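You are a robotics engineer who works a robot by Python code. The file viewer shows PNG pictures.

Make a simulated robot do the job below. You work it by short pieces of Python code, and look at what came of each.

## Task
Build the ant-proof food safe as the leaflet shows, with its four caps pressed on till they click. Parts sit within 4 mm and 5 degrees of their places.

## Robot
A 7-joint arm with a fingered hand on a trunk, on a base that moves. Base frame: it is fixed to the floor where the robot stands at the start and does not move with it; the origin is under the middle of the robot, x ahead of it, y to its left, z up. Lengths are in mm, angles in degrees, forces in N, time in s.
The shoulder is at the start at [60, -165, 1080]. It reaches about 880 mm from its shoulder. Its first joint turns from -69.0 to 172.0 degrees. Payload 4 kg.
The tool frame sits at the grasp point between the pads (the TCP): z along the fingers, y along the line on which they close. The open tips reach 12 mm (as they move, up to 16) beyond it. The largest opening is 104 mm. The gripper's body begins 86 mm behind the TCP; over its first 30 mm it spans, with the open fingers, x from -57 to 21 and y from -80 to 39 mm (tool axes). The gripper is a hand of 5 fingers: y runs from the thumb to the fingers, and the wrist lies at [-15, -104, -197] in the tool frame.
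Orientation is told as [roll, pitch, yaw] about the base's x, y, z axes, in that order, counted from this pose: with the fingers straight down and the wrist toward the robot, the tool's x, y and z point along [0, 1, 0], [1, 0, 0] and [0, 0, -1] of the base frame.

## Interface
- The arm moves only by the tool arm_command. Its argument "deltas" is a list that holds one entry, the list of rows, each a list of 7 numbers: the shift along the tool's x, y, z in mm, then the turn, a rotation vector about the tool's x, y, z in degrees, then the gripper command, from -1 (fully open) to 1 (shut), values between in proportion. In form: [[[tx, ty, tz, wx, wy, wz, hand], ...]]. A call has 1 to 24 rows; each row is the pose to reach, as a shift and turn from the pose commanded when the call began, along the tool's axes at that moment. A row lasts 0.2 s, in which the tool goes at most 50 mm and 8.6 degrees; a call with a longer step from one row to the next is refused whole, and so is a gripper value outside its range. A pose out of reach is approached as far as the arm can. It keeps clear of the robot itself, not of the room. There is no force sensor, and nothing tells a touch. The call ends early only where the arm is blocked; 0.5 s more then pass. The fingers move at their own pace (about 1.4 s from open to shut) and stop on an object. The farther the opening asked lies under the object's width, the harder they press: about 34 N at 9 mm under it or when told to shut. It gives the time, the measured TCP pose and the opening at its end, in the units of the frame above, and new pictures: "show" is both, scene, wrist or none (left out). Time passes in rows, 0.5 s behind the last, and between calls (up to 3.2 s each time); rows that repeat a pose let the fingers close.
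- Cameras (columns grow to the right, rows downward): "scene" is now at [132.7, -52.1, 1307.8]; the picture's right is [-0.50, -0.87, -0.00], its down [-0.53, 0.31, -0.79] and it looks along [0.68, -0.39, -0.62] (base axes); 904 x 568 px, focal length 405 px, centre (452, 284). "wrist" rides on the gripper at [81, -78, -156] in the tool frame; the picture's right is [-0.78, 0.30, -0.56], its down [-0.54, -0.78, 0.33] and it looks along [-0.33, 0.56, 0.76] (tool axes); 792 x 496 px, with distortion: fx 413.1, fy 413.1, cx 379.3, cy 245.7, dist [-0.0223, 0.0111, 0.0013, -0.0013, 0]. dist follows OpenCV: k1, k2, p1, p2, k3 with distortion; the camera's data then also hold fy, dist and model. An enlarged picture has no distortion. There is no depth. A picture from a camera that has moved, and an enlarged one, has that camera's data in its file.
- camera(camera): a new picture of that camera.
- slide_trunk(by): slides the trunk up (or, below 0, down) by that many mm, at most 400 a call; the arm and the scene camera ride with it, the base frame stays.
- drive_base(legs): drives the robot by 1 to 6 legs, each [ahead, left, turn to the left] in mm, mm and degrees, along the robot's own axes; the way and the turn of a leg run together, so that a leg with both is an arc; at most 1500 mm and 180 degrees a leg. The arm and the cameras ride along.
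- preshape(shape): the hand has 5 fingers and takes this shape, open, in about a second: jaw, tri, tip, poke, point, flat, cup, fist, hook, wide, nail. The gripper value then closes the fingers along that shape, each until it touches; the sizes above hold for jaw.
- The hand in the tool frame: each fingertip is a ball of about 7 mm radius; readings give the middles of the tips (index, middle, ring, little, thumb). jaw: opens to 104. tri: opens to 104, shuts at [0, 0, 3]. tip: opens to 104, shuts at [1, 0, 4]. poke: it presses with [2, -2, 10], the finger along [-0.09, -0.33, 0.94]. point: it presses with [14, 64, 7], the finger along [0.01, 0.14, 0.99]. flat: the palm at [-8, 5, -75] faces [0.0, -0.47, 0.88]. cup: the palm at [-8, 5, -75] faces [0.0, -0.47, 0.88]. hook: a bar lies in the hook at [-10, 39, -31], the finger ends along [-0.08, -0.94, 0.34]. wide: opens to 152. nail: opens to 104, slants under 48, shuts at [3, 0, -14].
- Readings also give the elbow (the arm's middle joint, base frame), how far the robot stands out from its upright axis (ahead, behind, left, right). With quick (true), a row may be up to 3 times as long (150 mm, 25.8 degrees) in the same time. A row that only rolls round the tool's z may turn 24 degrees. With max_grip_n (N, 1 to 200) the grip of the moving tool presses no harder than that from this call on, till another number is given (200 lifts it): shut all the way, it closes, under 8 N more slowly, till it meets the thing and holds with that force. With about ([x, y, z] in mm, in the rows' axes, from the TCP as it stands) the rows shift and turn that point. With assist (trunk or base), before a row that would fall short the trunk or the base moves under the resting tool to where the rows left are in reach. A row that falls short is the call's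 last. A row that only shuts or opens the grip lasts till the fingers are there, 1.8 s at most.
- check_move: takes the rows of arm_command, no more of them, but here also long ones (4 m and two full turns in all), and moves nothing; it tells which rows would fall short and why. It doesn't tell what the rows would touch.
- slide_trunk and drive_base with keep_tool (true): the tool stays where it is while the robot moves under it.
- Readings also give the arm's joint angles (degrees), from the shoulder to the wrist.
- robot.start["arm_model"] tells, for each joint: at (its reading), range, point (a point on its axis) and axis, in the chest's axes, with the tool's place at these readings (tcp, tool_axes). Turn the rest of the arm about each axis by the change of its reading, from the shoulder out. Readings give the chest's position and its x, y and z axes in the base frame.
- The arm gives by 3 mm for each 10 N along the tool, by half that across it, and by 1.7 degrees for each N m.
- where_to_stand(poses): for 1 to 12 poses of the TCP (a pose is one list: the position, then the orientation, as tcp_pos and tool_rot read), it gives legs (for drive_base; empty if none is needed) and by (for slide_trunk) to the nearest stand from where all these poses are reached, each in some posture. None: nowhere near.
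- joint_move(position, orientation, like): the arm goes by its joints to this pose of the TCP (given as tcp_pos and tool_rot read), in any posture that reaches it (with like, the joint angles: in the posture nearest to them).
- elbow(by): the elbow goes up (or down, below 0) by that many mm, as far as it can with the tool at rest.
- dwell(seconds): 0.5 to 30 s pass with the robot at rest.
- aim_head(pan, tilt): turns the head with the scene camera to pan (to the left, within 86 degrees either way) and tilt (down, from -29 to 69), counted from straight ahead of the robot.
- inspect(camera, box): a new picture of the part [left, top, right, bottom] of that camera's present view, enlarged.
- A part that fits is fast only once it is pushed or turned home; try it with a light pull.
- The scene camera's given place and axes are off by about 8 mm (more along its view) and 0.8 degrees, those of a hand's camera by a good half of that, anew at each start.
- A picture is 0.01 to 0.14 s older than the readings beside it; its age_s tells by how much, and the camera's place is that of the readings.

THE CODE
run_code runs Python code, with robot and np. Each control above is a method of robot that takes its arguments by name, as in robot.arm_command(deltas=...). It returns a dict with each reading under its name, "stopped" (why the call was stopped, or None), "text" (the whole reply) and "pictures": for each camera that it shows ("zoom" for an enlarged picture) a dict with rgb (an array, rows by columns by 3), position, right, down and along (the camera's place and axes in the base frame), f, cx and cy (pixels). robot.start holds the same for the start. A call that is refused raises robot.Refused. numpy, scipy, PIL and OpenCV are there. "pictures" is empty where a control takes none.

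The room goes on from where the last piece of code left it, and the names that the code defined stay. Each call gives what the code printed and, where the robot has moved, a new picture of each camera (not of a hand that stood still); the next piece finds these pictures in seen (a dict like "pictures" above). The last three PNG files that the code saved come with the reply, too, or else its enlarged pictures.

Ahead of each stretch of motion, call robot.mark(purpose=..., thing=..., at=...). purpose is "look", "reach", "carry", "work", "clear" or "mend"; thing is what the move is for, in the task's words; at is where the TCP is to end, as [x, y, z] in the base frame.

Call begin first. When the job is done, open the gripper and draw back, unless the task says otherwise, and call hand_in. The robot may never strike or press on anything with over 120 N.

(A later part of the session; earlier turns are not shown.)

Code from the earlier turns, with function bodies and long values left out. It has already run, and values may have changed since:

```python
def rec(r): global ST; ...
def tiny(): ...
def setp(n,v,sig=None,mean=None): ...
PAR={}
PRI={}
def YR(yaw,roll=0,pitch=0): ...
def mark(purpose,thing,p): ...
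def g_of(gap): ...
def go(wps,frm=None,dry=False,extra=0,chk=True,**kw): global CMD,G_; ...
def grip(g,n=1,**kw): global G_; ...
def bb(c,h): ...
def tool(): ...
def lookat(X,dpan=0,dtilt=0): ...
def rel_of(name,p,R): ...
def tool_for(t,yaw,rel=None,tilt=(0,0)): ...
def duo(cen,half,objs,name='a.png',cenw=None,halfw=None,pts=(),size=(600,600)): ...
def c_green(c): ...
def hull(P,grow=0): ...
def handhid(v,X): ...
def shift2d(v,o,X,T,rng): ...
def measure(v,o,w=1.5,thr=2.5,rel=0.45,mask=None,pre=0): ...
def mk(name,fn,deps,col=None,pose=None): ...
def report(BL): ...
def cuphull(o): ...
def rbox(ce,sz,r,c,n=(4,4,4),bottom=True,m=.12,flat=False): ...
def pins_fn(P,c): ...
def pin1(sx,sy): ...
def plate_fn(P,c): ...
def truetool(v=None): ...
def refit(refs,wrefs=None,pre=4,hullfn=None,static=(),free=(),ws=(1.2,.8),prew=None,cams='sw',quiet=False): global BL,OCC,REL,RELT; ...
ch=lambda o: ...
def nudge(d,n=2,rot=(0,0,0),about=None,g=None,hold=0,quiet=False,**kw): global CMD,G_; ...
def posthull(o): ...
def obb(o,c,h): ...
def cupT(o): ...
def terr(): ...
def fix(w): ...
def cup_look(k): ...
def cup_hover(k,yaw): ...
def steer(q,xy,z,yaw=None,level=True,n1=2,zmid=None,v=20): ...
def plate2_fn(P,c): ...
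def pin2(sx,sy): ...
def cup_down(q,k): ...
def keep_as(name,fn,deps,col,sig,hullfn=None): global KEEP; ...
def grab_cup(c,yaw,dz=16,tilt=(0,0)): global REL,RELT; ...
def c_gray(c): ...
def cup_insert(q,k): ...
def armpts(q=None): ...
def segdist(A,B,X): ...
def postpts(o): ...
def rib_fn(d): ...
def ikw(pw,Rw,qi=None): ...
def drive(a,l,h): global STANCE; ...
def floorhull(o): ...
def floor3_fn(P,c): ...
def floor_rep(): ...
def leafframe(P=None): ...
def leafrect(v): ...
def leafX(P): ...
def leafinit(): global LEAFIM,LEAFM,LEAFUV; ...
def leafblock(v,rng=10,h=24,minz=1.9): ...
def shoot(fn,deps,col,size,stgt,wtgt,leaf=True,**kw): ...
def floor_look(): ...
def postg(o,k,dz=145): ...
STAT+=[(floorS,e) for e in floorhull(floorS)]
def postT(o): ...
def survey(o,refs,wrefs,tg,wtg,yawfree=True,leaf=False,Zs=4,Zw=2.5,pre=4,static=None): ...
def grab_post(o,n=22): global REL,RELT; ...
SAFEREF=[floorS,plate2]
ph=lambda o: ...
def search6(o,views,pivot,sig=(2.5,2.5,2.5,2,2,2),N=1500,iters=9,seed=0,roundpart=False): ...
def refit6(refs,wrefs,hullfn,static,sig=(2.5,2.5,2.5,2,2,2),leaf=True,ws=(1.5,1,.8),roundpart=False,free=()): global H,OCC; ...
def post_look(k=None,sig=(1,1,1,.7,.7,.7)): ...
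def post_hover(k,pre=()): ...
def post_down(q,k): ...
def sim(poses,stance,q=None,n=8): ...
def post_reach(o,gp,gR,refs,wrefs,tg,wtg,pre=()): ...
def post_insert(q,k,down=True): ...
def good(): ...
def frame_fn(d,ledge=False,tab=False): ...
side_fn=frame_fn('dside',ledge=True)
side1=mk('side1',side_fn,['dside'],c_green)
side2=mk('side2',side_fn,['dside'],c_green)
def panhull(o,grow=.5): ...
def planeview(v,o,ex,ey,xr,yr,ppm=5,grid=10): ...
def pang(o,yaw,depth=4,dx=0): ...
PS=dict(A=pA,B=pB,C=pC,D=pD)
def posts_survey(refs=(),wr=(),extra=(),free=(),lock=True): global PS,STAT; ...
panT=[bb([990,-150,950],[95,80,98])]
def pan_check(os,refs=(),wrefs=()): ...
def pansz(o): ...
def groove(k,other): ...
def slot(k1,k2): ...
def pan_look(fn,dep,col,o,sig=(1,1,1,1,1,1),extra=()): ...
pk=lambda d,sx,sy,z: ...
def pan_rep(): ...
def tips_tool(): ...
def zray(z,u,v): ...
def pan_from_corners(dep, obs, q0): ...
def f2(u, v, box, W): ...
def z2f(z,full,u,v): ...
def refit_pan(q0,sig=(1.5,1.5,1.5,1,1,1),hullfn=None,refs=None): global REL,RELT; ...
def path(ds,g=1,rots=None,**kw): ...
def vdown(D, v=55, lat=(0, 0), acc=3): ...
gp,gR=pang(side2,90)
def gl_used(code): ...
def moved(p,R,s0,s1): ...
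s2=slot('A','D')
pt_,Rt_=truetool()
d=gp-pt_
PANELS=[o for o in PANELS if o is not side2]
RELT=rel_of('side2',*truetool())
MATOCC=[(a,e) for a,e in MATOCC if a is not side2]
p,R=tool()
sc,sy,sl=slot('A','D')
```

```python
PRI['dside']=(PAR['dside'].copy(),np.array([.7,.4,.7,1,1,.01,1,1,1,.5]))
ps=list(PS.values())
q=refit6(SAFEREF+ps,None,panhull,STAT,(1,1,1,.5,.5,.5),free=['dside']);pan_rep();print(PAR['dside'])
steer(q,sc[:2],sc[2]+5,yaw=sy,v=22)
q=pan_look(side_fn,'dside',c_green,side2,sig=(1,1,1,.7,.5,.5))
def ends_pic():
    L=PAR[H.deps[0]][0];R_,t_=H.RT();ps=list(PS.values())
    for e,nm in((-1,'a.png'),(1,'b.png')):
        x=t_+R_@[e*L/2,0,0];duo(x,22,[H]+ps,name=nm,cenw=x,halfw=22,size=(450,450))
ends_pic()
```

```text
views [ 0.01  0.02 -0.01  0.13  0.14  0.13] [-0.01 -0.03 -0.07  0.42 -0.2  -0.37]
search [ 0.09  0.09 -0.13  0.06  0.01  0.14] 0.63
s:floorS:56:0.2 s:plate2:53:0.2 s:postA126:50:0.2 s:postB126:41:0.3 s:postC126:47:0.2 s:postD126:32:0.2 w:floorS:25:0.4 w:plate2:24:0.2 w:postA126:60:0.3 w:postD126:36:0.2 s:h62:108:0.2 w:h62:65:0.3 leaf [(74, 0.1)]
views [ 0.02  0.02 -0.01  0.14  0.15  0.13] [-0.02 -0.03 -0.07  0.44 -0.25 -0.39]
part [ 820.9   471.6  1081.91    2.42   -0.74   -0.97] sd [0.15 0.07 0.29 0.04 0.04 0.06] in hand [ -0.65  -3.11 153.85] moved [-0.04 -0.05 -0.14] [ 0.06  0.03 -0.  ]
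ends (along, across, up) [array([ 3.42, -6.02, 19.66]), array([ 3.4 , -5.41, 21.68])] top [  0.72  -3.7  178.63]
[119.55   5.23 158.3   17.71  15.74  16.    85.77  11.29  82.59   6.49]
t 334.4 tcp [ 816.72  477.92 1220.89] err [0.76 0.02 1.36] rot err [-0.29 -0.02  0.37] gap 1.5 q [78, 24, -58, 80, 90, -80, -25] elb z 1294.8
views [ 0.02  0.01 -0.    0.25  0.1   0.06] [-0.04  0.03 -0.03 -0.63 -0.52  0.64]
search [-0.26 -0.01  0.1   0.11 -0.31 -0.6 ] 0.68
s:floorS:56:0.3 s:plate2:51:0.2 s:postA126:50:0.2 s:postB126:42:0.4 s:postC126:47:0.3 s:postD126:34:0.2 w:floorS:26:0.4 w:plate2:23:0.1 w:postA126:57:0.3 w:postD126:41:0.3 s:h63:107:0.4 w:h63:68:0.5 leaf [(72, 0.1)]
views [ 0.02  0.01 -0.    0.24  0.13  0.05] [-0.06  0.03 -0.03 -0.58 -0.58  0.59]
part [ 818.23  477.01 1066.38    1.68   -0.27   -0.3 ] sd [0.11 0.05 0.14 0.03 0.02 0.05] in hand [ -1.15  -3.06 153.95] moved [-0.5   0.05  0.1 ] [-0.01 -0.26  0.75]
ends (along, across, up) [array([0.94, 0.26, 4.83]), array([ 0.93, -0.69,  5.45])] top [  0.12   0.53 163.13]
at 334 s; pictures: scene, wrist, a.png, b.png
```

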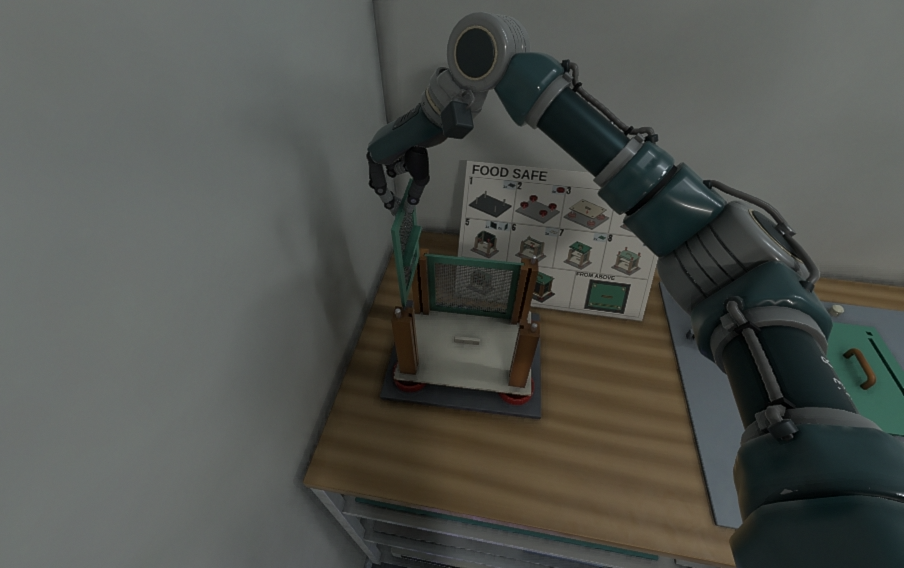

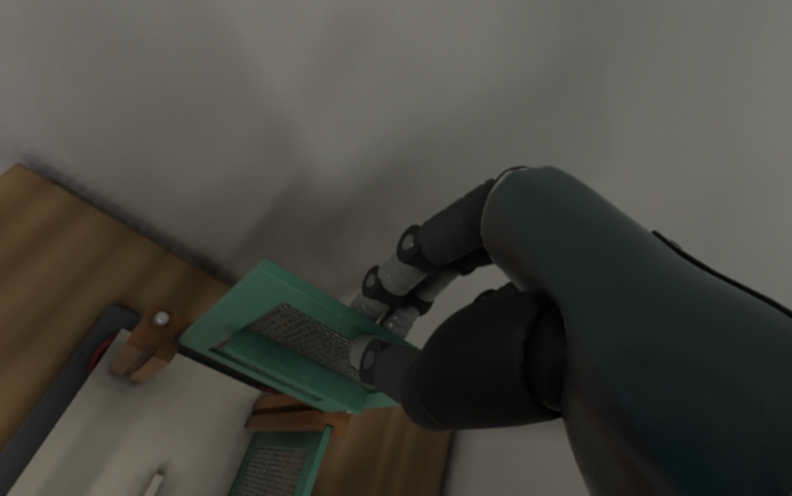

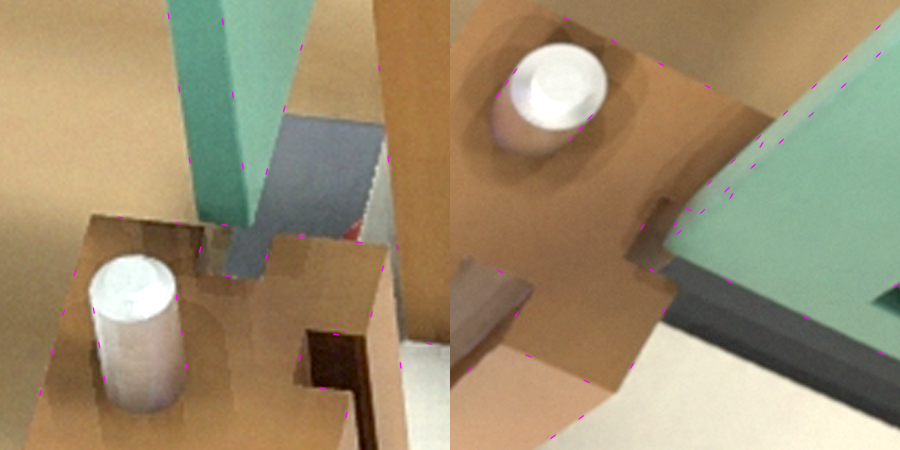

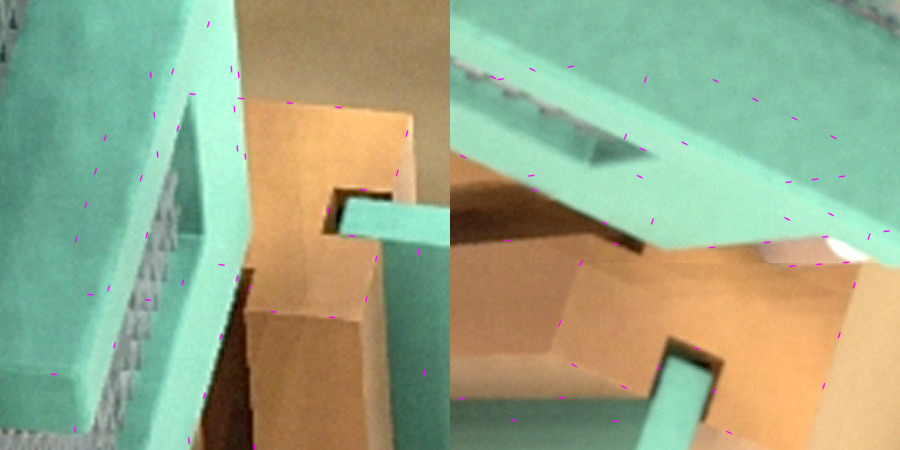

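```python
def enter(q,depth=5,gain=.9,g=1):
    d=gain*(sc[:2]-q[:2]);dy=gain*(((sy-q[3]+180)%360)-180);h=q[2]-sc[2]
    zs_=[-h*.25,-h*.6,-h-depth*.15,-h-depth*.6,-h-depth]
    path([[d[0],d[1],z] for z in zs_],rots=[[0,0,dy]]*5,g=g)
enter(q)
q=pan_look(side_fn,'dside',c_green,side2,sig=(1.2,1.2,2,.7,.7,1));tiny()
```

```text
t 335.7 moved [ -1.56   0.29 -11.71] gap 1.5 stopped None
views [ 0.02  0.01 -0.01  0.19 -0.01 -0.09] [ 0.01  0.08 -0.1  -0.02 -0.1  -0.81]
search [-0.07  0.01 -0.04  0.1  -0.03  0.02] 0.69
s:floorS:56:0.3 s:plate2:50:0.2 s:postA126:49:0.2 s:postB126:40:0.5 s:postC126:47:0.3 s:postD126:33:0.2 w:floorS:26:0.4 w:plate2:23:0.2 w:postA126:57:0.4 w:postD126:39:0.2 s:h64:104:0.2 w:h64:71:0.3 leaf [(71, 0.1)]
views [ 0.02  0.01 -0.01  0.19 -0.02 -0.09] [ 0.01  0.08 -0.09 -0.06 -0.09 -0.77]
part [ 816.93  476.82 1055.82    2.1    -0.18   -0.29] sd [0.11 0.05 0.15 0.03 0.02 0.05] in hand [ -1.22  -2.95 154.09] moved [-0.08  0.11  0.14] [-0.03 -0.02  0.06]
ends (along, across, up) [array([-0.36, -0.32, -5.72]), array([-0.36, -0.39, -5.12])] top [ -1.15   0.13 152.57]
at 336 s; pictures: scene, wrist, t.png
```

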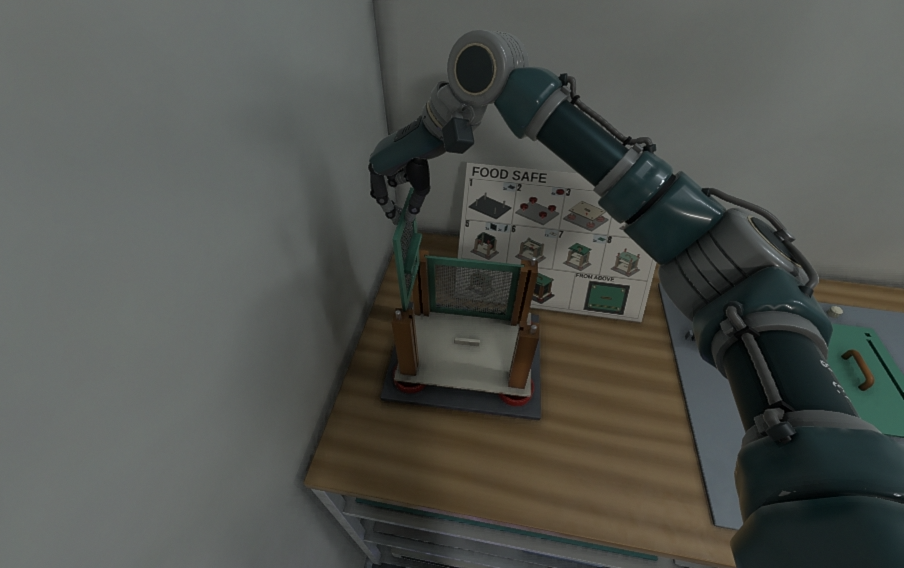

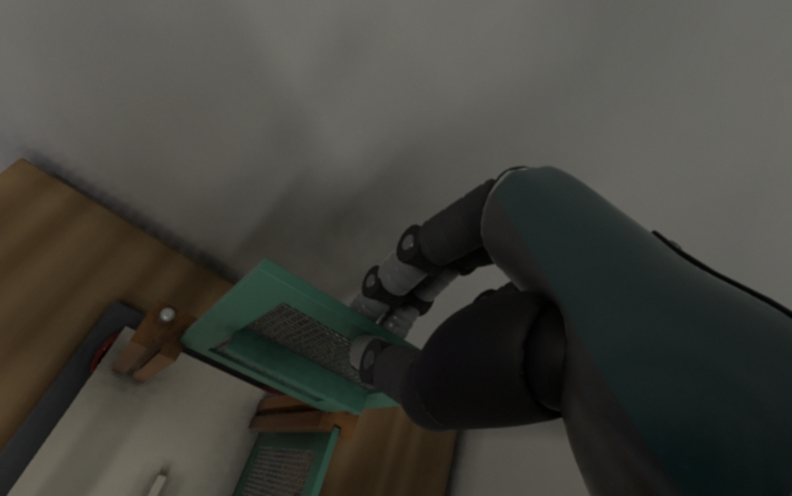

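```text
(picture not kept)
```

```python
path(vdown(-154.3,60,(1.0,0.0)))
q=pan_look(side_fn,'dside',c_green,side2,sig=(.7,.7,1.5,.4,.4,.4))
duo(sc+[0,0,-70],130,[H]+list(PS.values()),cenw=sc+[0,0,-60],halfw=130)
gp,gR=pang(side1,-90);print(gp,gR)
```

```text
t 339.0 moved [   3.21   -0.84 -155.24] gap 1.5 stopped None
views [ 0.02  0.03 -0.01 -0.04  0.22  0.12] [ 0.1   0.05  0.02 -0.53 -1.54 -1.16]
search [-0.25  0.12 -0.29  0.19 -0.03  0.08] 0.67
s:floorS:56:0.3 s:plate2:49:0.1 s:postA126:50:0.4 s:postB126:41:0.4 s:postC126:47:0.2 s:postD126:5:0.2 w:floorS:12:0.7 w:plate2:19:0.6 w:postA126:25:0.7 w:postD126:5:0.4 s:h65:47:0.5 w:h65:27:1.2 leaf [(33, 0.1)]
views [ 0.02  0.02 -0.01 -0.02  0.2   0.11] [ 0.06 -0.36  0.34  2.19 -0.42 -0.98]
part [819.78 477.08 901.26   1.92  -0.19  -1.12] sd [0.49 0.12 0.33 0.14 0.05 0.33] in hand [ -2.26  -1.99 154.06] moved [-1.04  0.96 -0.03] [-0.13 -1.39  0.06]
ends (along, across, up) [array([   2.51,    0.02, -161.15]), array([   2.49,   -0.43, -158.82])] top [-0.58  0.32 -2.02]
[ 991.77 -179.74 1013.05] [[ 1. -0.  0.]
 [-0. -1.  0.]
 [ 0.  0. -1.]]
at 339 s; pictures: scene, wrist, a.png
```

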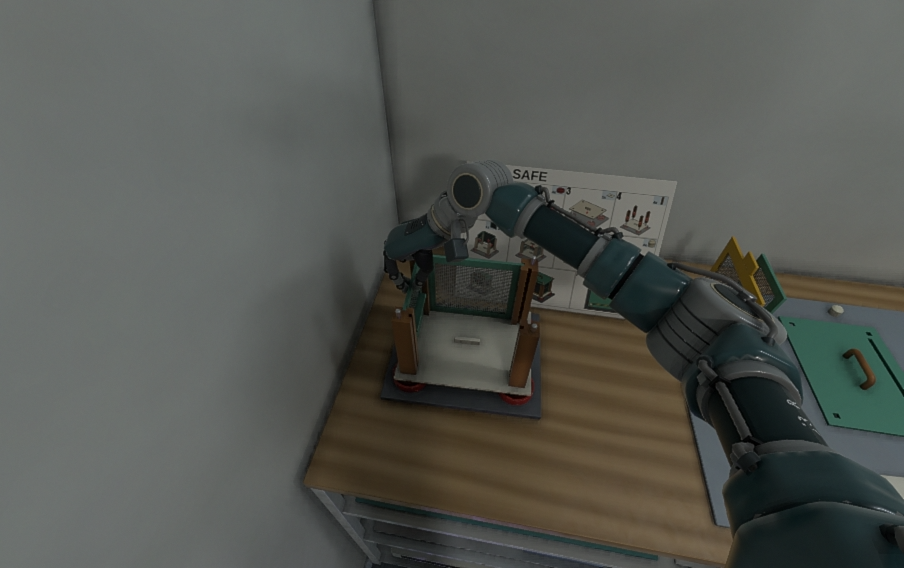

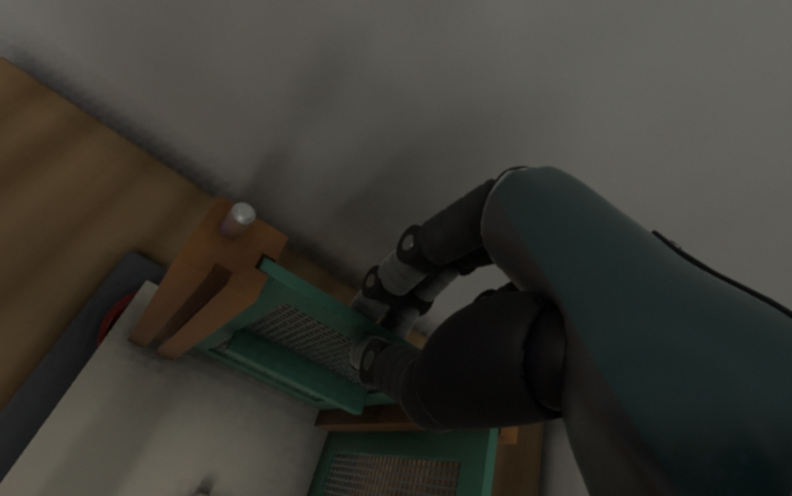

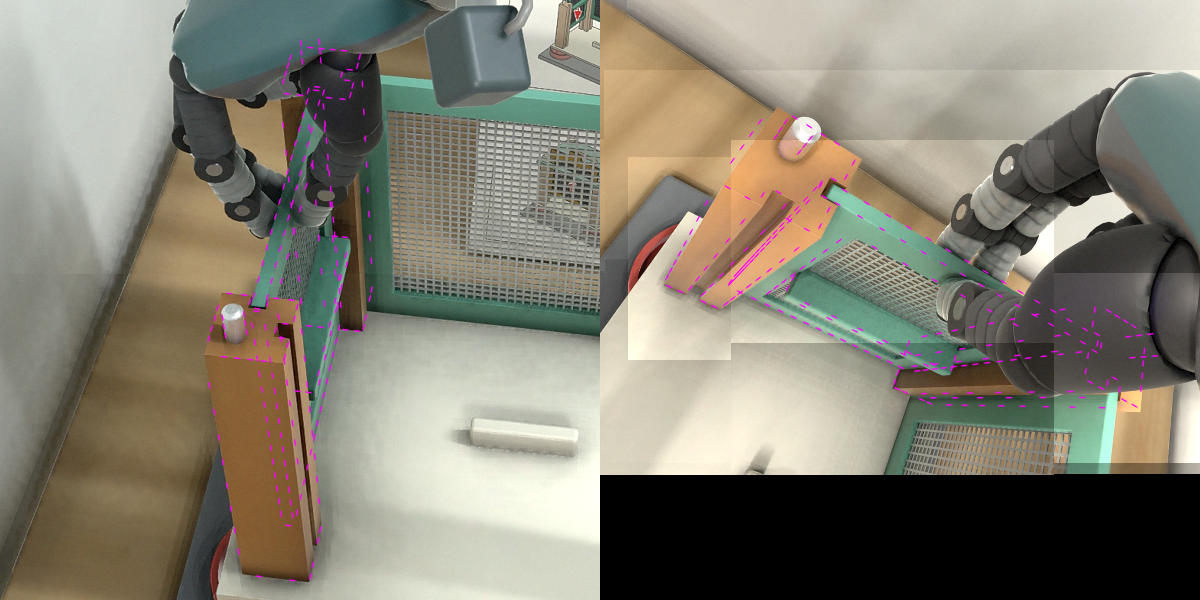

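```python
p,R=tool()
qa=sim([(p,R),(p+[0,0,65],R),(np.array([830,300,1150.]),YR(30))],(246,303,15,1349))
for st in [(250,-20,25),(260,0,25),(250,20,20),(270,-20,25)]:
    print(st)
    pp,RR=moved([830,300,1150.],YR(30),(246,303,15),st)
    qb=sim([(pp,RR),(gp+[-60,60,120],YR(-50)),(gp+[0,0,70],gR),(gp,gR),(gp+[0,0,45],gR),(gp+[-25,0,150],gR),(np.array([850,-60,1268.]),YR(-10))],st+(1349,),qa)
s3=slot('C','B');print(s3)
pp,RR=moved([850,-60,1268.],YR(-10),(250,-20,25),(250,290,15))
qc=sim([(pp,RR),(s3[0]+[0,0,175],YR(92)),(s3[0]+[0,0,-6],YR(92))],(250,290,15,1349),qb)
pp,RR=moved([850,-60,1268.],YR(-10),(250,-20,25),(250,200,15))
qc=sim([(pp,RR),(s3[0]+[0,0,175],YR(92)),(s3[0]+[0,0,-6],YR(92))],(250,200,15,1349),qb)
```

```text
[ 818.  477. 1054.] q [64, 26, -64, 78, 84, -65, -35] margin 49 err 0.0 elbow [ 660.  105. 1218.]
[ 818.  477. 1119.] q [70, 27, -64, 80, 88, -69, -30] margin 46 err 0.0 elbow [ 672.  102. 1253.]
[ 830.  300. 1150.] q [72, 56, -68, 112, 60, -71, 40] margin 32 err 0.0 elbow [ 612.  -51. 1294.]
(250, -20, 25)
[ 826.   78. 1150.] q [73, 56, -69, 111, 60, -71, 41] margin 33 err 0.0 elbow [ 672. -306. 1297.]
[ 932. -120. 1133.] q [88, 58, -90, 92, 54, -100, 107] margin 15 err 0.0 elbow [ 673. -314. 1343.]
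[ 992. -180. 1083.] q [87, 44, -98, 53, 64, -101, 124] margin 14 err 0.0 elbow [ 705. -236. 1333.]
[ 992. -180. 1013.] q [77, 41, -91, 48, 59, -97, 124] margin 14 err 0.0 elbow [ 703. -222. 1288.]
[ 992. -180. 1058.] q [82, 43, -94, 52, 61, -100, 124] margin 15 err 0.0 elbow [ 704. -233. 1314.]
[ 967. -180. 1163.] q [100, 48, -107, 65, 71, -108, 126] margin 7 err 0.0 elbow [ 694. -264. 1388.]
[ 850.  -60. 1268.] q [111, 65, -94, 114, 67, -94, 79] margin 8 err 0.0 elbow [ 640. -354. 1406.]
(260, 0, 25)
[ 836.   98. 1150.] q [73, 56, -69, 111, 60, -71, 41] margin 33 err 0.0 elbow [ 682. -286. 1297.]
[ 932. -120. 1133.] q [87, 62, -89, 96, 53, -100, 106] margin 15 err 0.0 elbow [ 671. -313. 1341.]
[ 992. -180. 1083.] q [87, 48, -98, 58, 64, -102, 125] margin 13 err 0.0 elbow [ 707. -240. 1334.]
[ 992. -180. 1013.] q [77, 45, -92, 53, 59, -97, 125] margin 14 err 0.0 elbow [ 707. -227. 1291.]
[ 992. -180. 1058.] q [82, 47, -94, 57, 61, -100, 125] margin 15 err 0.0 elbow [ 707. -237. 1317.]
[ 967. -180. 1163.] q [101, 52, -107, 69, 70, -108, 127] margin 7 err 0.0 elbow [ 695. -265. 1387.]
[ 850.  -60. 1268.] q [110, 69, -93, 116, 67, -95, 78] margin 8 err 0.0 elbow [ 637. -351. 1399.]
(250, 20, 20)
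[ 832.   68. 1150.] q [73, 56, -69, 112, 60, -71, 41] margin 32 err 0.0 elbow [ 646. -302. 1297.]
[ 932. -120. 1133.] q [87, 56, -89, 91, 53, -98, 103] margin 17 err 0.0 elbow [ 652. -299. 1340.]
[ 992. -180. 1083.] q [86, 40, -96, 50, 61, -100, 119] margin 15 err 0.0 elbow [ 691. -213. 1328.]
[ 992. -180. 1013.] q [76, 37, -89, 43, 55, -95, 119] margin 16 err 0.0 elbow [ 690. -198. 1283.]
[ 992. -180. 1058.] q [81, 39, -91, 48, 57, -99, 119] margin 16 err 0.0 elbow [ 691. -209. 1308.]
[ 967. -180. 1163.] q [99, 45, -105, 62, 69, -106, 122] margin 9 err 0.0 elbow [ 680. -243. 1384.]
[ 850.  -60. 1268.] q [109, 65, -93, 113, 67, -92, 75] margin 10 err 0.0 elbow [ 613. -343. 1404.]
(270, -20, 25)
[ 846.   78. 1150.] q [73, 56, -69, 111, 60, -71, 41] margin 33 err 0.0 elbow [ 692. -306. 1297.]
[ 932. -120. 1133.] q [89, 60, -92, 97, 55, -101, 110] margin 14 err 0.0 elbow [ 687. -323. 1346.]
[ 992. -180. 1083.] q [88, 47, -100, 61, 66, -103, 128] margin 12 err 0.0 elbow [ 719. -256. 1339.]
[ 992. -180. 1013.] q [78, 45, -94, 56, 61, -98, 129] margin 13 err 0.0 elbow [ 718. -244. 1295.]
[ 992. -180. 1058.] q [84, 47, -97, 60, 63, -101, 128] margin 14 err 0.0 elbow [ 719. -253. 1321.]
[ 967. -180. 1163.] q [102, 51, -109, 71, 73, -109, 130] margin 6 err 0.0 elbow [ 707. -279. 1393.]
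[ 850.  -60. 1268.] q [112, 66, -95, 118, 68, -96, 82] margin 7 err 0.0 elbow [ 655. -359. 1408.]
(array([ 824.84,  277.34, 1061.11]), np.float64(-177.65951048666207), np.float64(121.74514919798672))
[ 834.  146. 1268.] q [111, 66, -94, 114, 67, -94, 79] margin 21 err 0.0 elbow [ 576. -106. 1406.]
[ 825.  277. 1236.] q [85, 53, -68, 89, 111, -79, -40] margin 28 err 0.0 elbow [ 633.  -49. 1338.]
[ 825.  277. 1055.] q [59, 51, -61, 89, 99, -67, -50] margin 37 err 0.0 elbow [ 613.  -49. 1243.]
[ 834.   56. 1268.] q [111, 66, -94, 114, 67, -94, 79] margin 21 err 0.0 elbow [ 576. -196. 1406.]
[ 825.  277. 1236.] q [86, 41, -69, 86, 106, -76, -33] margin 28 err 0.0 elbow [ 667.  -77. 1339.]
[ 825.  277. 1055.] q [63, 40, -65, 85, 93, -65, -41] margin 40 err 0.0 elbow [ 645.  -78. 1234.]
at 339 s; pictures: none, as the robot has not moved
```

```python
setp('sideL',[sc[0],sc[1],901.1,sy,0,0],[.6,.6,.3,.3,.3,.2]);sideL=mk('sideL',side_fn,['dside'],c_green)
STAT.extend([(sideL,e) for e in panhull(sideL)])
p,R=tool()
mark('clear','side panel',[830,300,1150])
grip(g_of(12))
go([dict(p=p+[0,0,55],R=R,v=80),dict(p=[825,400,1140],R=YR(70),v=170),dict(p=[830,300,1150],R=YR(30),v=170)])
posts_survey()
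mark('reach','side panel',gp)
drive(250,10,21);lookat([992,-150,960])
go([dict(p=gp+[-60,55,125],R=YR(-50),v=200),dict(p=gp+[0,0,72],R=gR,v=150),dict(p=gp+[0,0,19],R=gR,v=60)])
pan_check(PANELS)
duo(gp-[0,0,40],90,PANELS,cenw=gp-[0,0,30],halfw=80)
```

```text
gap 11.0 tips [[8.7, 11.9, 3.5], [-8.9, 13.2, 4.4], [-24.9, -7.2, -57.9], [-37.2, -6.6, -64.1], [-0.1, -14.3, 3.2]] tcp [ 818.    477.65 1054.29] None
t 344.1 tcp [ 827.74  300.93 1151.79] err [-2.26  0.93  1.79] rot err [ 0.3  -0.13 -0.08] gap 11.2 q [65, 53, -58, 112, 58, -76, 38] elb z 1263.4
s:floorS:57:0.3 s:plate2:49:0.1 s:postA166:49:0.3 s:postB166:43:0.3 s:postC166:41:0.2 s:postD166:36:0.3 leaf [(51, 0.2), (22, 0.2)]
views [ 0.01  0.01 -0.01  0.15 -0.06  0.3 ] [ 0.13 -0.06  0.    0.34  0.31  0.53]
A foot [ 0.37 -0.06] top [ 0.42 -0.08] yaw -0.05 z 901.1
B foot [ 0.37 -0.12] top [ 0.32 -0.1 ] yaw -1.29 z 901.11
C foot [ 0.13 -0.1 ] top [ 0.16 -0.15] yaw -0.07 z 901.1
D foot [0.42 0.52] top [ 0.55 -0.13] yaw 0.37 z 901.12
robot T [249.3   9.2] 20.9 chest [ 252.46    6.72 1348.1 ] tcp T [ 827.22   69.19 1150.9 ] rot [ 0.1 -0.3 12.6] yawT 36.1 gap 11.2 q [ 65.  53. -58. 112.  58. -76.  38.] elbow [ 647. -294. 1264.] t 347.0 None
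t 354.6 tcp [ 992.76 -179.21 1030.52] err [ 0.99  0.53 -1.53] rot err [ 0.21  0.08 -0.05] gap 11.2 q [65, 35, -54, 46, 27, -105, 111] elb z 1238.3
s:door:88:0.5 s:side1:79:0.3 w:door:42:0.3 w:side1:41:0.4 leaf [(85, 0.2)]
views [-0.02 -0.03  0.01  0.44 -0.03  0.54] [ 0.01 -0.11 -0.12  1.22  0.26  1.14]
grip point in hand [ 0.3  -0.12 17.06] [-0.3   0.06  0.08] [[8.7, 11.9, 3.5], [-8.9, 13.2, 4.4], [-24.9, -6.3, -56.4], [-35.6, -9.1, -62.3], [-0.1, -14.3, 3.2]]
at 355 s; pictures: scene, wrist, a.png
```

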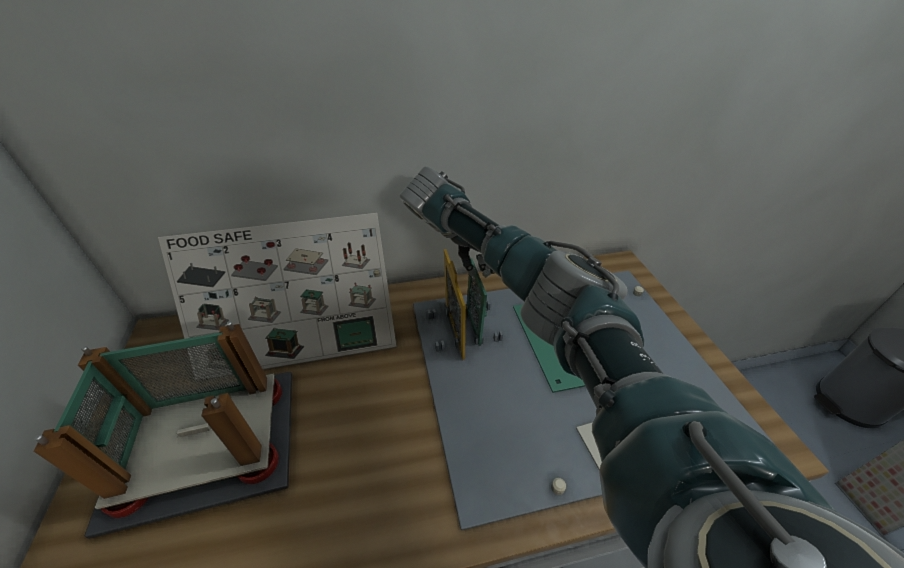

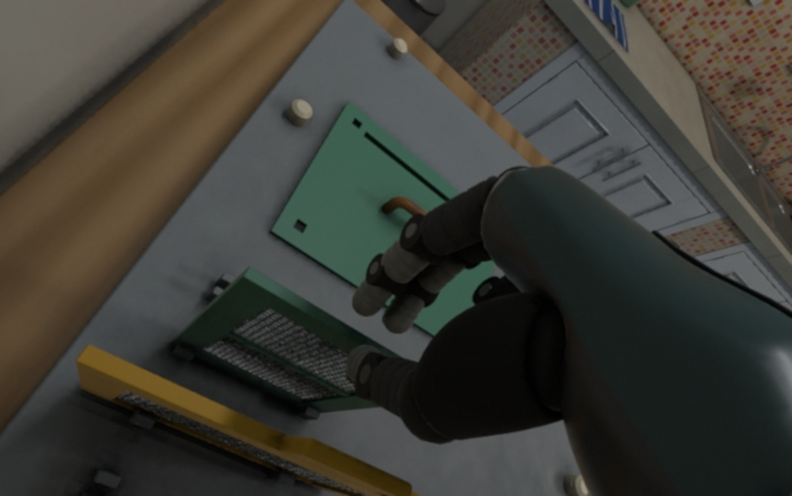

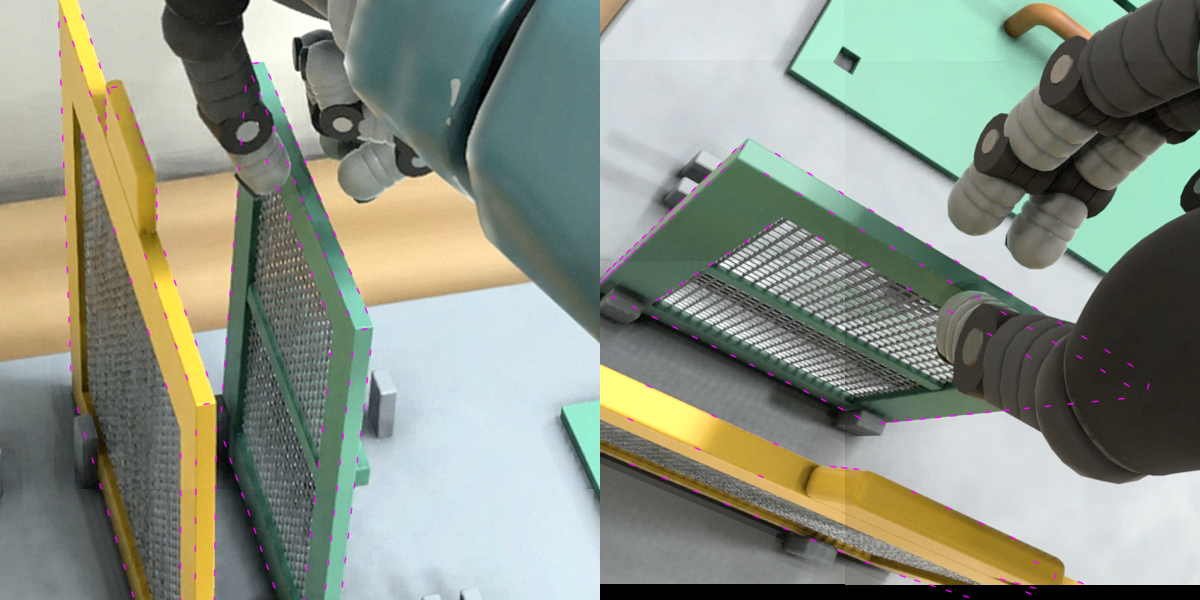

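```python
pt_,Rt_=truetool();d=gp-pt_;print(d)
path([[d[0]*.6,d[1]*.6,d[2]*.25],[d[0],d[1],d[2]*.6],[d[0],d[1],d[2]*.9],d],g=g_of(12))
grip(1,max_grip_n=12)
shoot(None,None,None,None,panT+[bb(tool()[0],45)],[bb(tool()[0]-[0,0,50],[90,50,50])],Zs=6,leaf=True)
PANELS=[o for o in PANELS if o is not side1]
refit(PANELS,PANELS,static=MATOCC,pre=2.5)
RELT=rel_of('side1',*truetool());REL=rel_of('side1',*tool());print(RELT)
MATOCC=[(a,e) for a,e in MATOCC if a is not side1]
sc,sy,sl=slot('C','B')
mark('carry','side panel',sc+[0,0,-6])
path(vdown(45,70),g=1)
print(np.array(ST['fingertips'])[[0,1,4]].tolist(),ST['finger_gap'],ST['joint angles'])
shoot(side_fn,['dside'],c_green,pansz(side1),panT,[bb(tool()[0]-[0,0,100],[90,70,90])],Zs=6,Zw=3)
q=refit6(PANELS,PANELS,panhull,MATOCC,(2,2,2,2,2,2))
duo(tool()[0]-[0,0,70],110,PANELS+[H])
p,R=tool()
W=[dict(p=p+[-10,-22,45],R=R,v=100),dict(p=[935,-205,1175],R=YR(-65),v=140),dict(p=[840,-130,1268],R=YR(20),v=160)]
go(W,dry=True)
```

```text
[  0.28   0.21 -17.06]
t 355.7 moved [  0.73  -1.35 -17.87] gap 11.2 stopped None
gap 1.0 tips [[8.6, 7.9, 4.4], [-9.5, 7.9, 3.6], [-24.8, -6.9, -64.1], [-36.0, -8.0, -67.9], [0.2, -8.7, 3.0]] tcp [ 992.44 -180.26 1012.67] None
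s:door:76:0.4 w:door:43:0.4 leaf [(85, 0.2)]
views [-0.02 -0.03  0.01  0.46 -0.07  0.49] [-0.22 -0.02  0.07  1.22  0.64  0.84]
(array([[ 1.  , -0.  , -0.  ],
       [-0.  , -1.  ,  0.02],
       [-0.  , -0.02, -1.  ]]), array([  1.54,  -3.08, 153.56]))
t 359.0 moved [-1.43 -1.17 47.03] gap 1.0 stopped None
[[8.6, 7.9, 4.4], [-9.5, 7.9, 3.6], [0.2, -8.7, 3.0]] 1.0 [67.8, 36.7, -55.7, 49.4, 29.0, -108.6, 110.7]
views [-0.02 -0.04  0.01  0.59 -0.05  0.43] [ 0.03 -0.07 -0.05 -0.26  1.88  1.38]
search [-0.17 -0.06  1.27  1.18  0.07  0.75] 0.61
s:door:95:0.5 w:door:39:0.7 s:h66:76:0.3 w:h66:22:0.4 leaf [(85, 0.2)]
views [-0.02 -0.03  0.01  0.51 -0.12  0.35] [-0.34 -0.06 -0.15 -0.13 -1.11  0.73]
part [ 990.95 -173.38  906.67    0.91    2.66   -0.26] sd [0.17 0.08 0.22 0.08 0.04 0.08] in hand [  0.47  -6.62 152.65] moved [-1.07 -3.54 -0.91] [ 0.96  0.3  -0.87]
25 every row is in reach
fingertips at the last pose, as now bent (base frame): [[727.0, -444.0, 1263.0], [727.0, -462.0, 1265.0], [713.0, -477.0, 1333.0], [711.0, -489.0, 1338.0], [711.0, -453.0, 1264.0]]
at 359 s; pictures: scene, wrist, a.png
```

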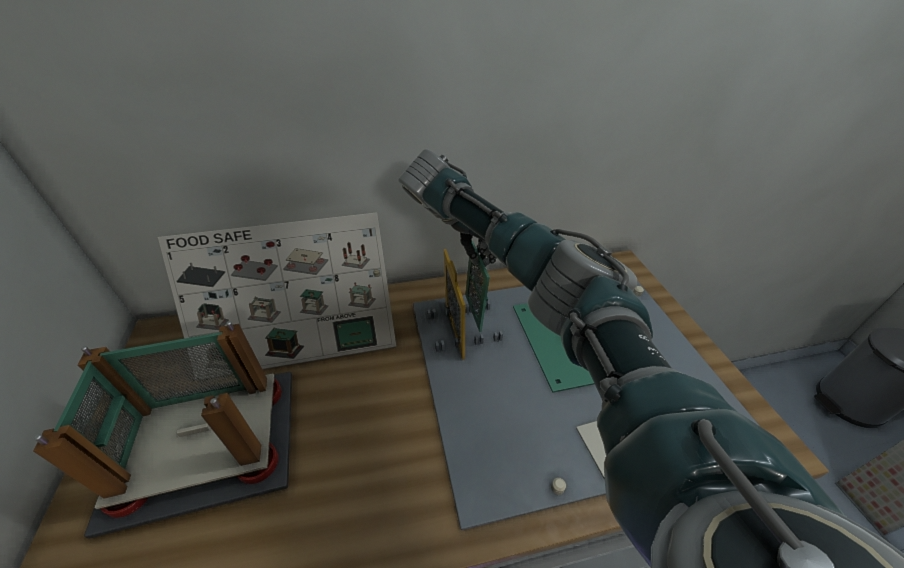

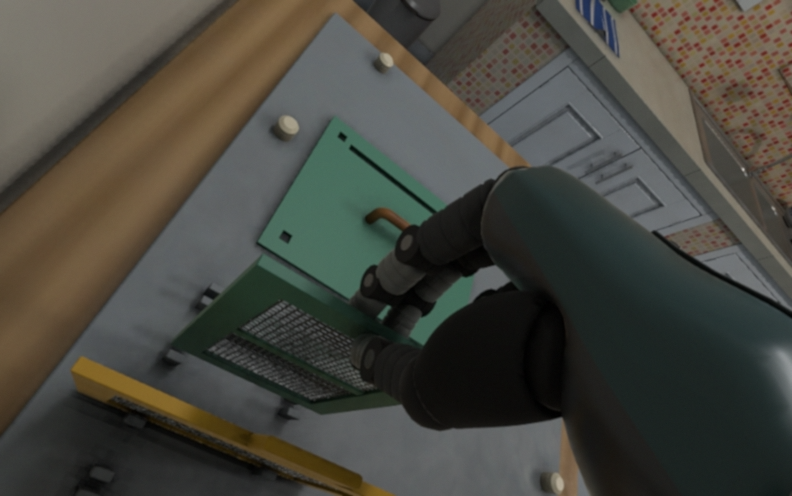

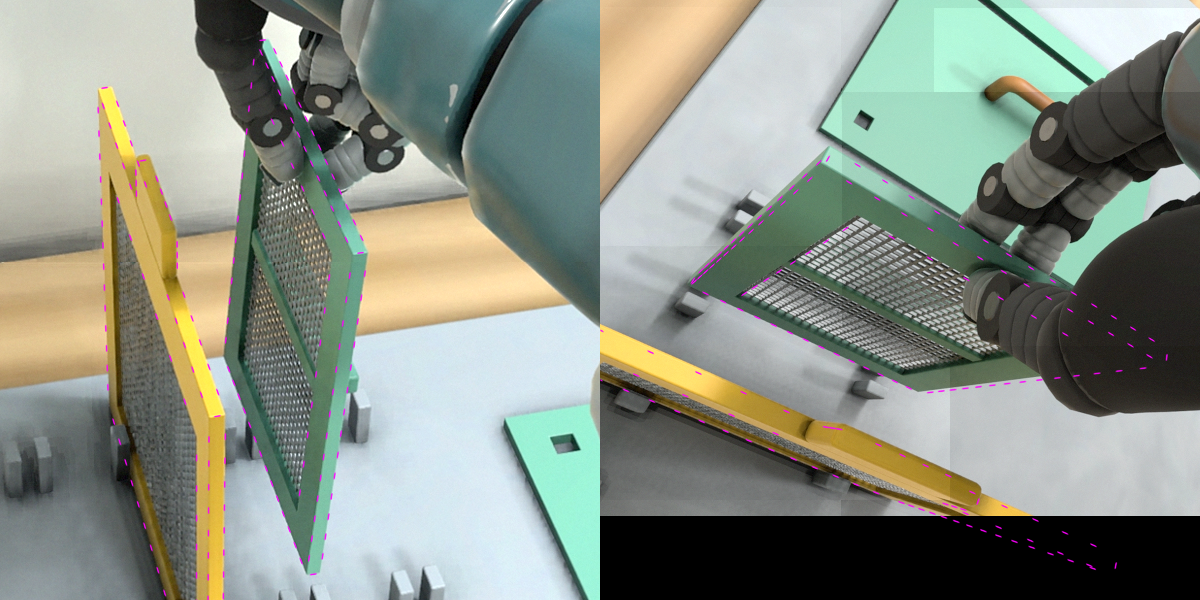

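```python
W[-1]['R']=YR(8)
go(W)
drive(250,290,15);lookat([820,340,1030])
go([dict(tool_for([sc[0],sc[1],sc[2]+48],sy),v=170),dict(tool_for([sc[0],sc[1],sc[2]+22],sy),v=40)])
print(np.array(ST['fingertips'])[[0,1,4]].tolist(),ST['finger_gap'])
q=pan_look(side_fn,'dside',c_green,side1,sig=(3,3,1.5,3,2,2))
duo(sc+[0,0,70],130,[H]+list(PS.values()),cenw=sc+[0,0,60],halfw=130)
```

```text
t 364.1 tcp [ 841.42 -128.9  1267.91] err [ 1.42  1.1  -0.09] rot err [-0.38 -0.22 -0.19] gap 0.1 q [68, 75, -43, 115, 67, -91, 45] elb z 1323.4
robot T [246.9 296. ] 15.2 chest [ 251.55  291.7  1348.1 ] tcp T [ 822.45   97.98 1269.1 ] rot [ -0.3  -0.3 -21.5] yawT 2.0 gap 0.6 q [ 68.  75. -43. 115.  67. -91.  45.] elbow [ 531. -133. 1323.] t 366.7 None
t 373.2 tcp [ 824.47  278.7  1234.23] err [ 0.29  0.57 -2.13] rot err [ 0.04 -0.22 -0.16] gap 0.0 q [69, 48, -44, 90, 100, -89, -37] elb z 1276.3
[[9.9, 6.7, 3.7], [-7.8, 6.6, 3.3], [0.8, -9.0, 2.5]] 0.0
views [0.01 0.   0.   0.33 0.01 0.12] [ 0.    0.08 -0.02  0.67 -0.29 -0.81]
search [-1.44  0.25 -0.79  0.    0.8   1.67] 0.68
s:floorS:56:0.2 s:plate2:55:0.2 s:postA166:62:0.2 s:postB166:41:0.2 s:postC166:22:0.1 s:postD166:37:0.3 w:floorS:62:0.5 w:plate2:51:0.2 w:postA166:56:0.3 w:postB166:41:0.5 w:postC166:48:0.3 w:postD166:36:0.3 s:h67:100:0.7 w:h67:64:0.6 leaf [(65, 0.1), (13, 0.3)]
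views [ 0.02 -0.    0.    0.41  0.06  0.12] [ 0.    0.07 -0.02  0.74 -0.34 -0.76]
part [ 822.44  279.02 1081.95 -176.04   -0.53   -0.53] sd [0.09 0.05 0.12 0.03 0.02 0.04] in hand [  3.87  -6.23 153.35] moved [3.4  0.39 0.7 ] [-0.12  0.76 -1.73]
ends (along, across, up) [array([ 2.37, -3.61, 20.29]), array([ 2.31, -0.15, 21.39])] top [  0.84  -0.47 178.83]
at 373 s; pictures: scene, wrist, a.png
```

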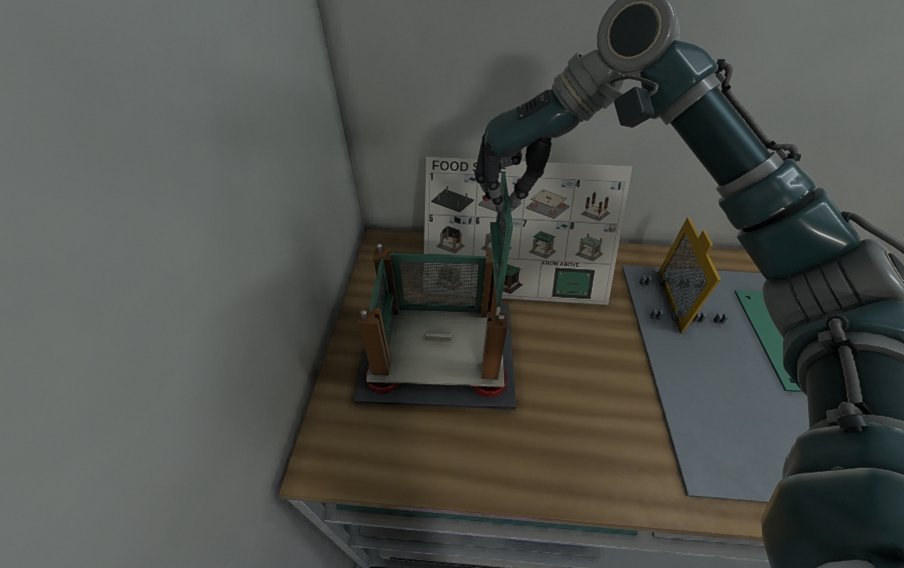

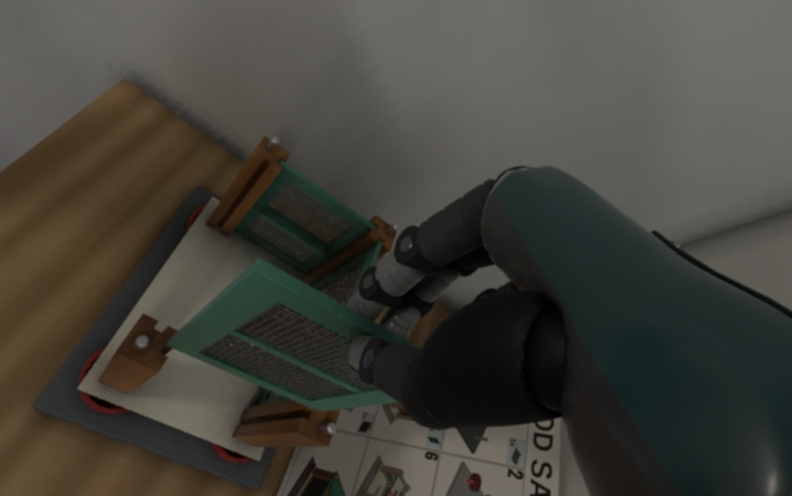

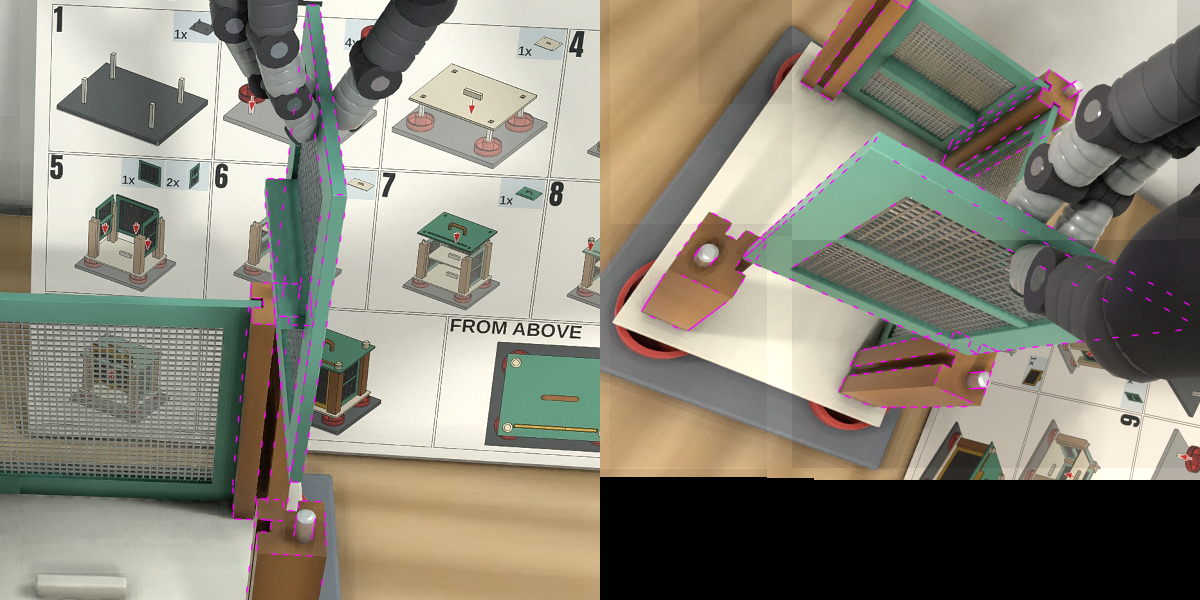

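```python
sc,sy,sl=slot('C','B')
steer(q,sc[:2],sc[2]+5,yaw=sy,v=22)
q=pan_look(side_fn,'dside',c_green,side1,sig=(1,1,1,.7,.5,.5))
ends_pic()
```

```text
t 374.8 tcp [ 825.77  278.02 1219.46] err [ 0.35 -0.18  1.07] rot err [0.1  0.12 0.4 ] gap 0.0 q [68, 49, -44, 91, 98, -87, -37] elb z 1269.8
views [0.02 0.   0.01 0.31 0.08 0.08] [ 0.05 -0.01 -0.02  0.57  0.23  0.56]
search [ 0.09  0.16 -0.16 -0.02  0.   -0.03] 0.68
s:floorS:56:0.2 s:plate2:55:0.1 s:postA166:62:0.3 s:postB166:41:0.3 s:postC166:20:0.2 s:postD166:36:0.3 w:floorS:62:0.6 w:plate2:49:0.2 w:postA166:56:0.3 w:postB166:43:0.4 w:postC166:44:0.3 w:postD166:38:0.4 s:h68:89:0.8 w:h68:60:0.6 leaf [(62, 0.1), (14, 0.3)]
views [ 0.02 -0.    0.01  0.38  0.09  0.07] [ 0.05 -0.01 -0.02  0.59  0.21  0.61]
part [ 825.44  277.89 1065.72 -177.27   -0.16   -0.01] sd [0.1  0.05 0.12 0.03 0.02 0.05] in hand [  3.56  -6.02 153.43] moved [-0.31  0.22  0.08] [-0.07 -0.17  0.02]
ends (along, across, up) [array([-0.61, -1.08,  4.6 ]), array([-0.61, -0.19,  4.63])] top [ -0.65  -0.19 162.62]
at 375 s; pictures: scene, wrist, a.png, b.png
```

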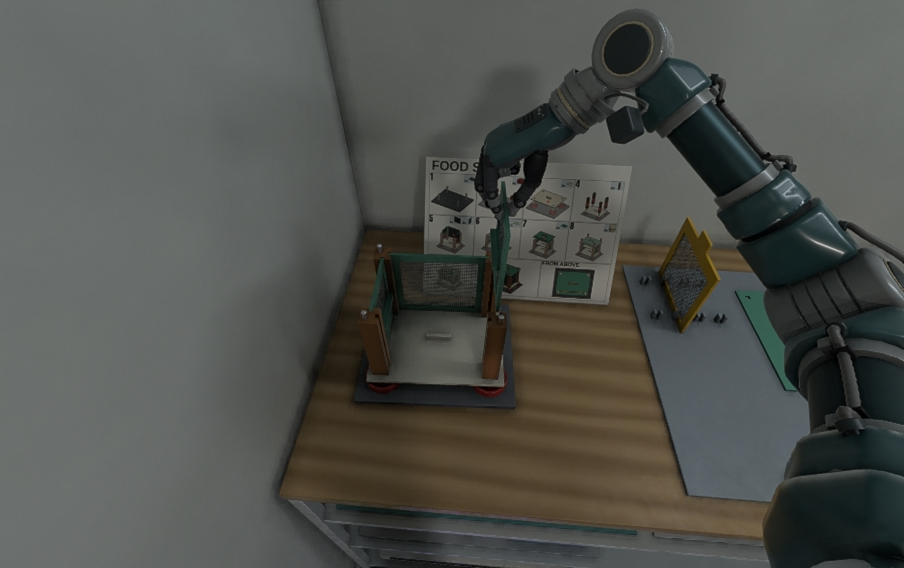

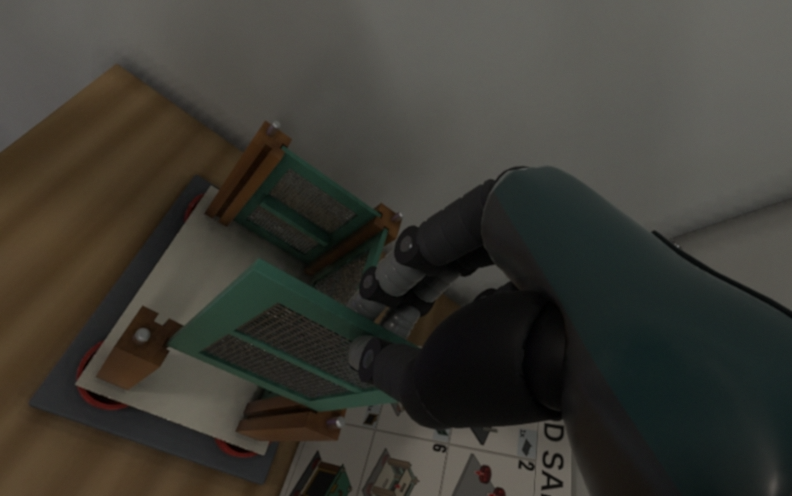

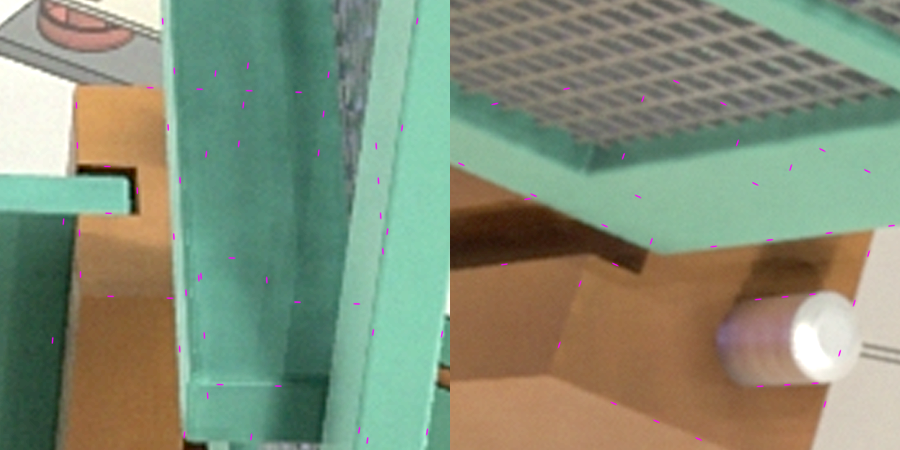

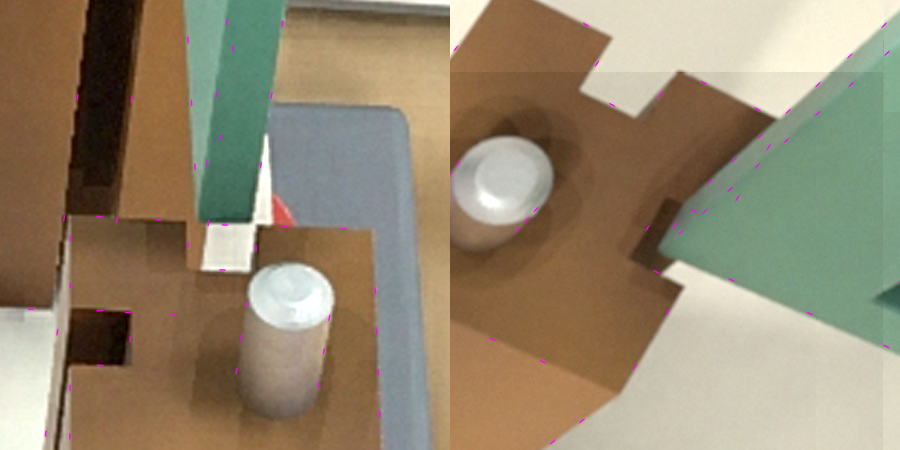

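```python
enter(q)
q=pan_look(side_fn,'dside',c_green,side1,sig=(1.2,1.2,2,.7,.7,1));tiny()
```

```text
t 376.0 moved [ 0.35  0.83 -7.05] gap 0.6 stopped None
views [-0.01  0.   -0.    0.3  -0.36  0.79] [-0.07  0.02 -0.   -0.48  0.11 -1.29]
search [-0.06  0.16  0.68 -0.33 -1.24 -1.51] 0.69
s:floorS:57:0.2 s:plate2:55:0.1 s:postA166:62:0.2 s:postB166:42:0.2 s:postC166:19:0.5 s:postD166:37:0.7 w:floorS:62:0.8 w:plate2:49:0.2 w:postA166:56:0.3 w:postB166:44:0.4 w:postC166:36:0.7 w:postD166:38:0.6 s:h69:91:0.8 w:h69:62:0.5 leaf [(61, 0.1), (11, 0.2)]
views [-0.01  0.   -0.    0.32 -0.34  0.79] [-0.07  0.02 -0.   -0.48  0.14 -1.28]
part [ 827.88  276.69 1060.25 -179.24    0.05    1.28] sd [0.1  0.05 0.13 0.03 0.02 0.05] in hand [  0.18  -6.69 152.63] moved [-3.38 -0.67 -0.79] [ 0.32 -1.33  1.43]
ends (along, across, up) [array([-2.97,  2.27,  0.48]), array([-3.04, -0.94, -2.19])] top [  0.52   0.42 157.11]
at 376 s; pictures: scene, wrist, t.png
```

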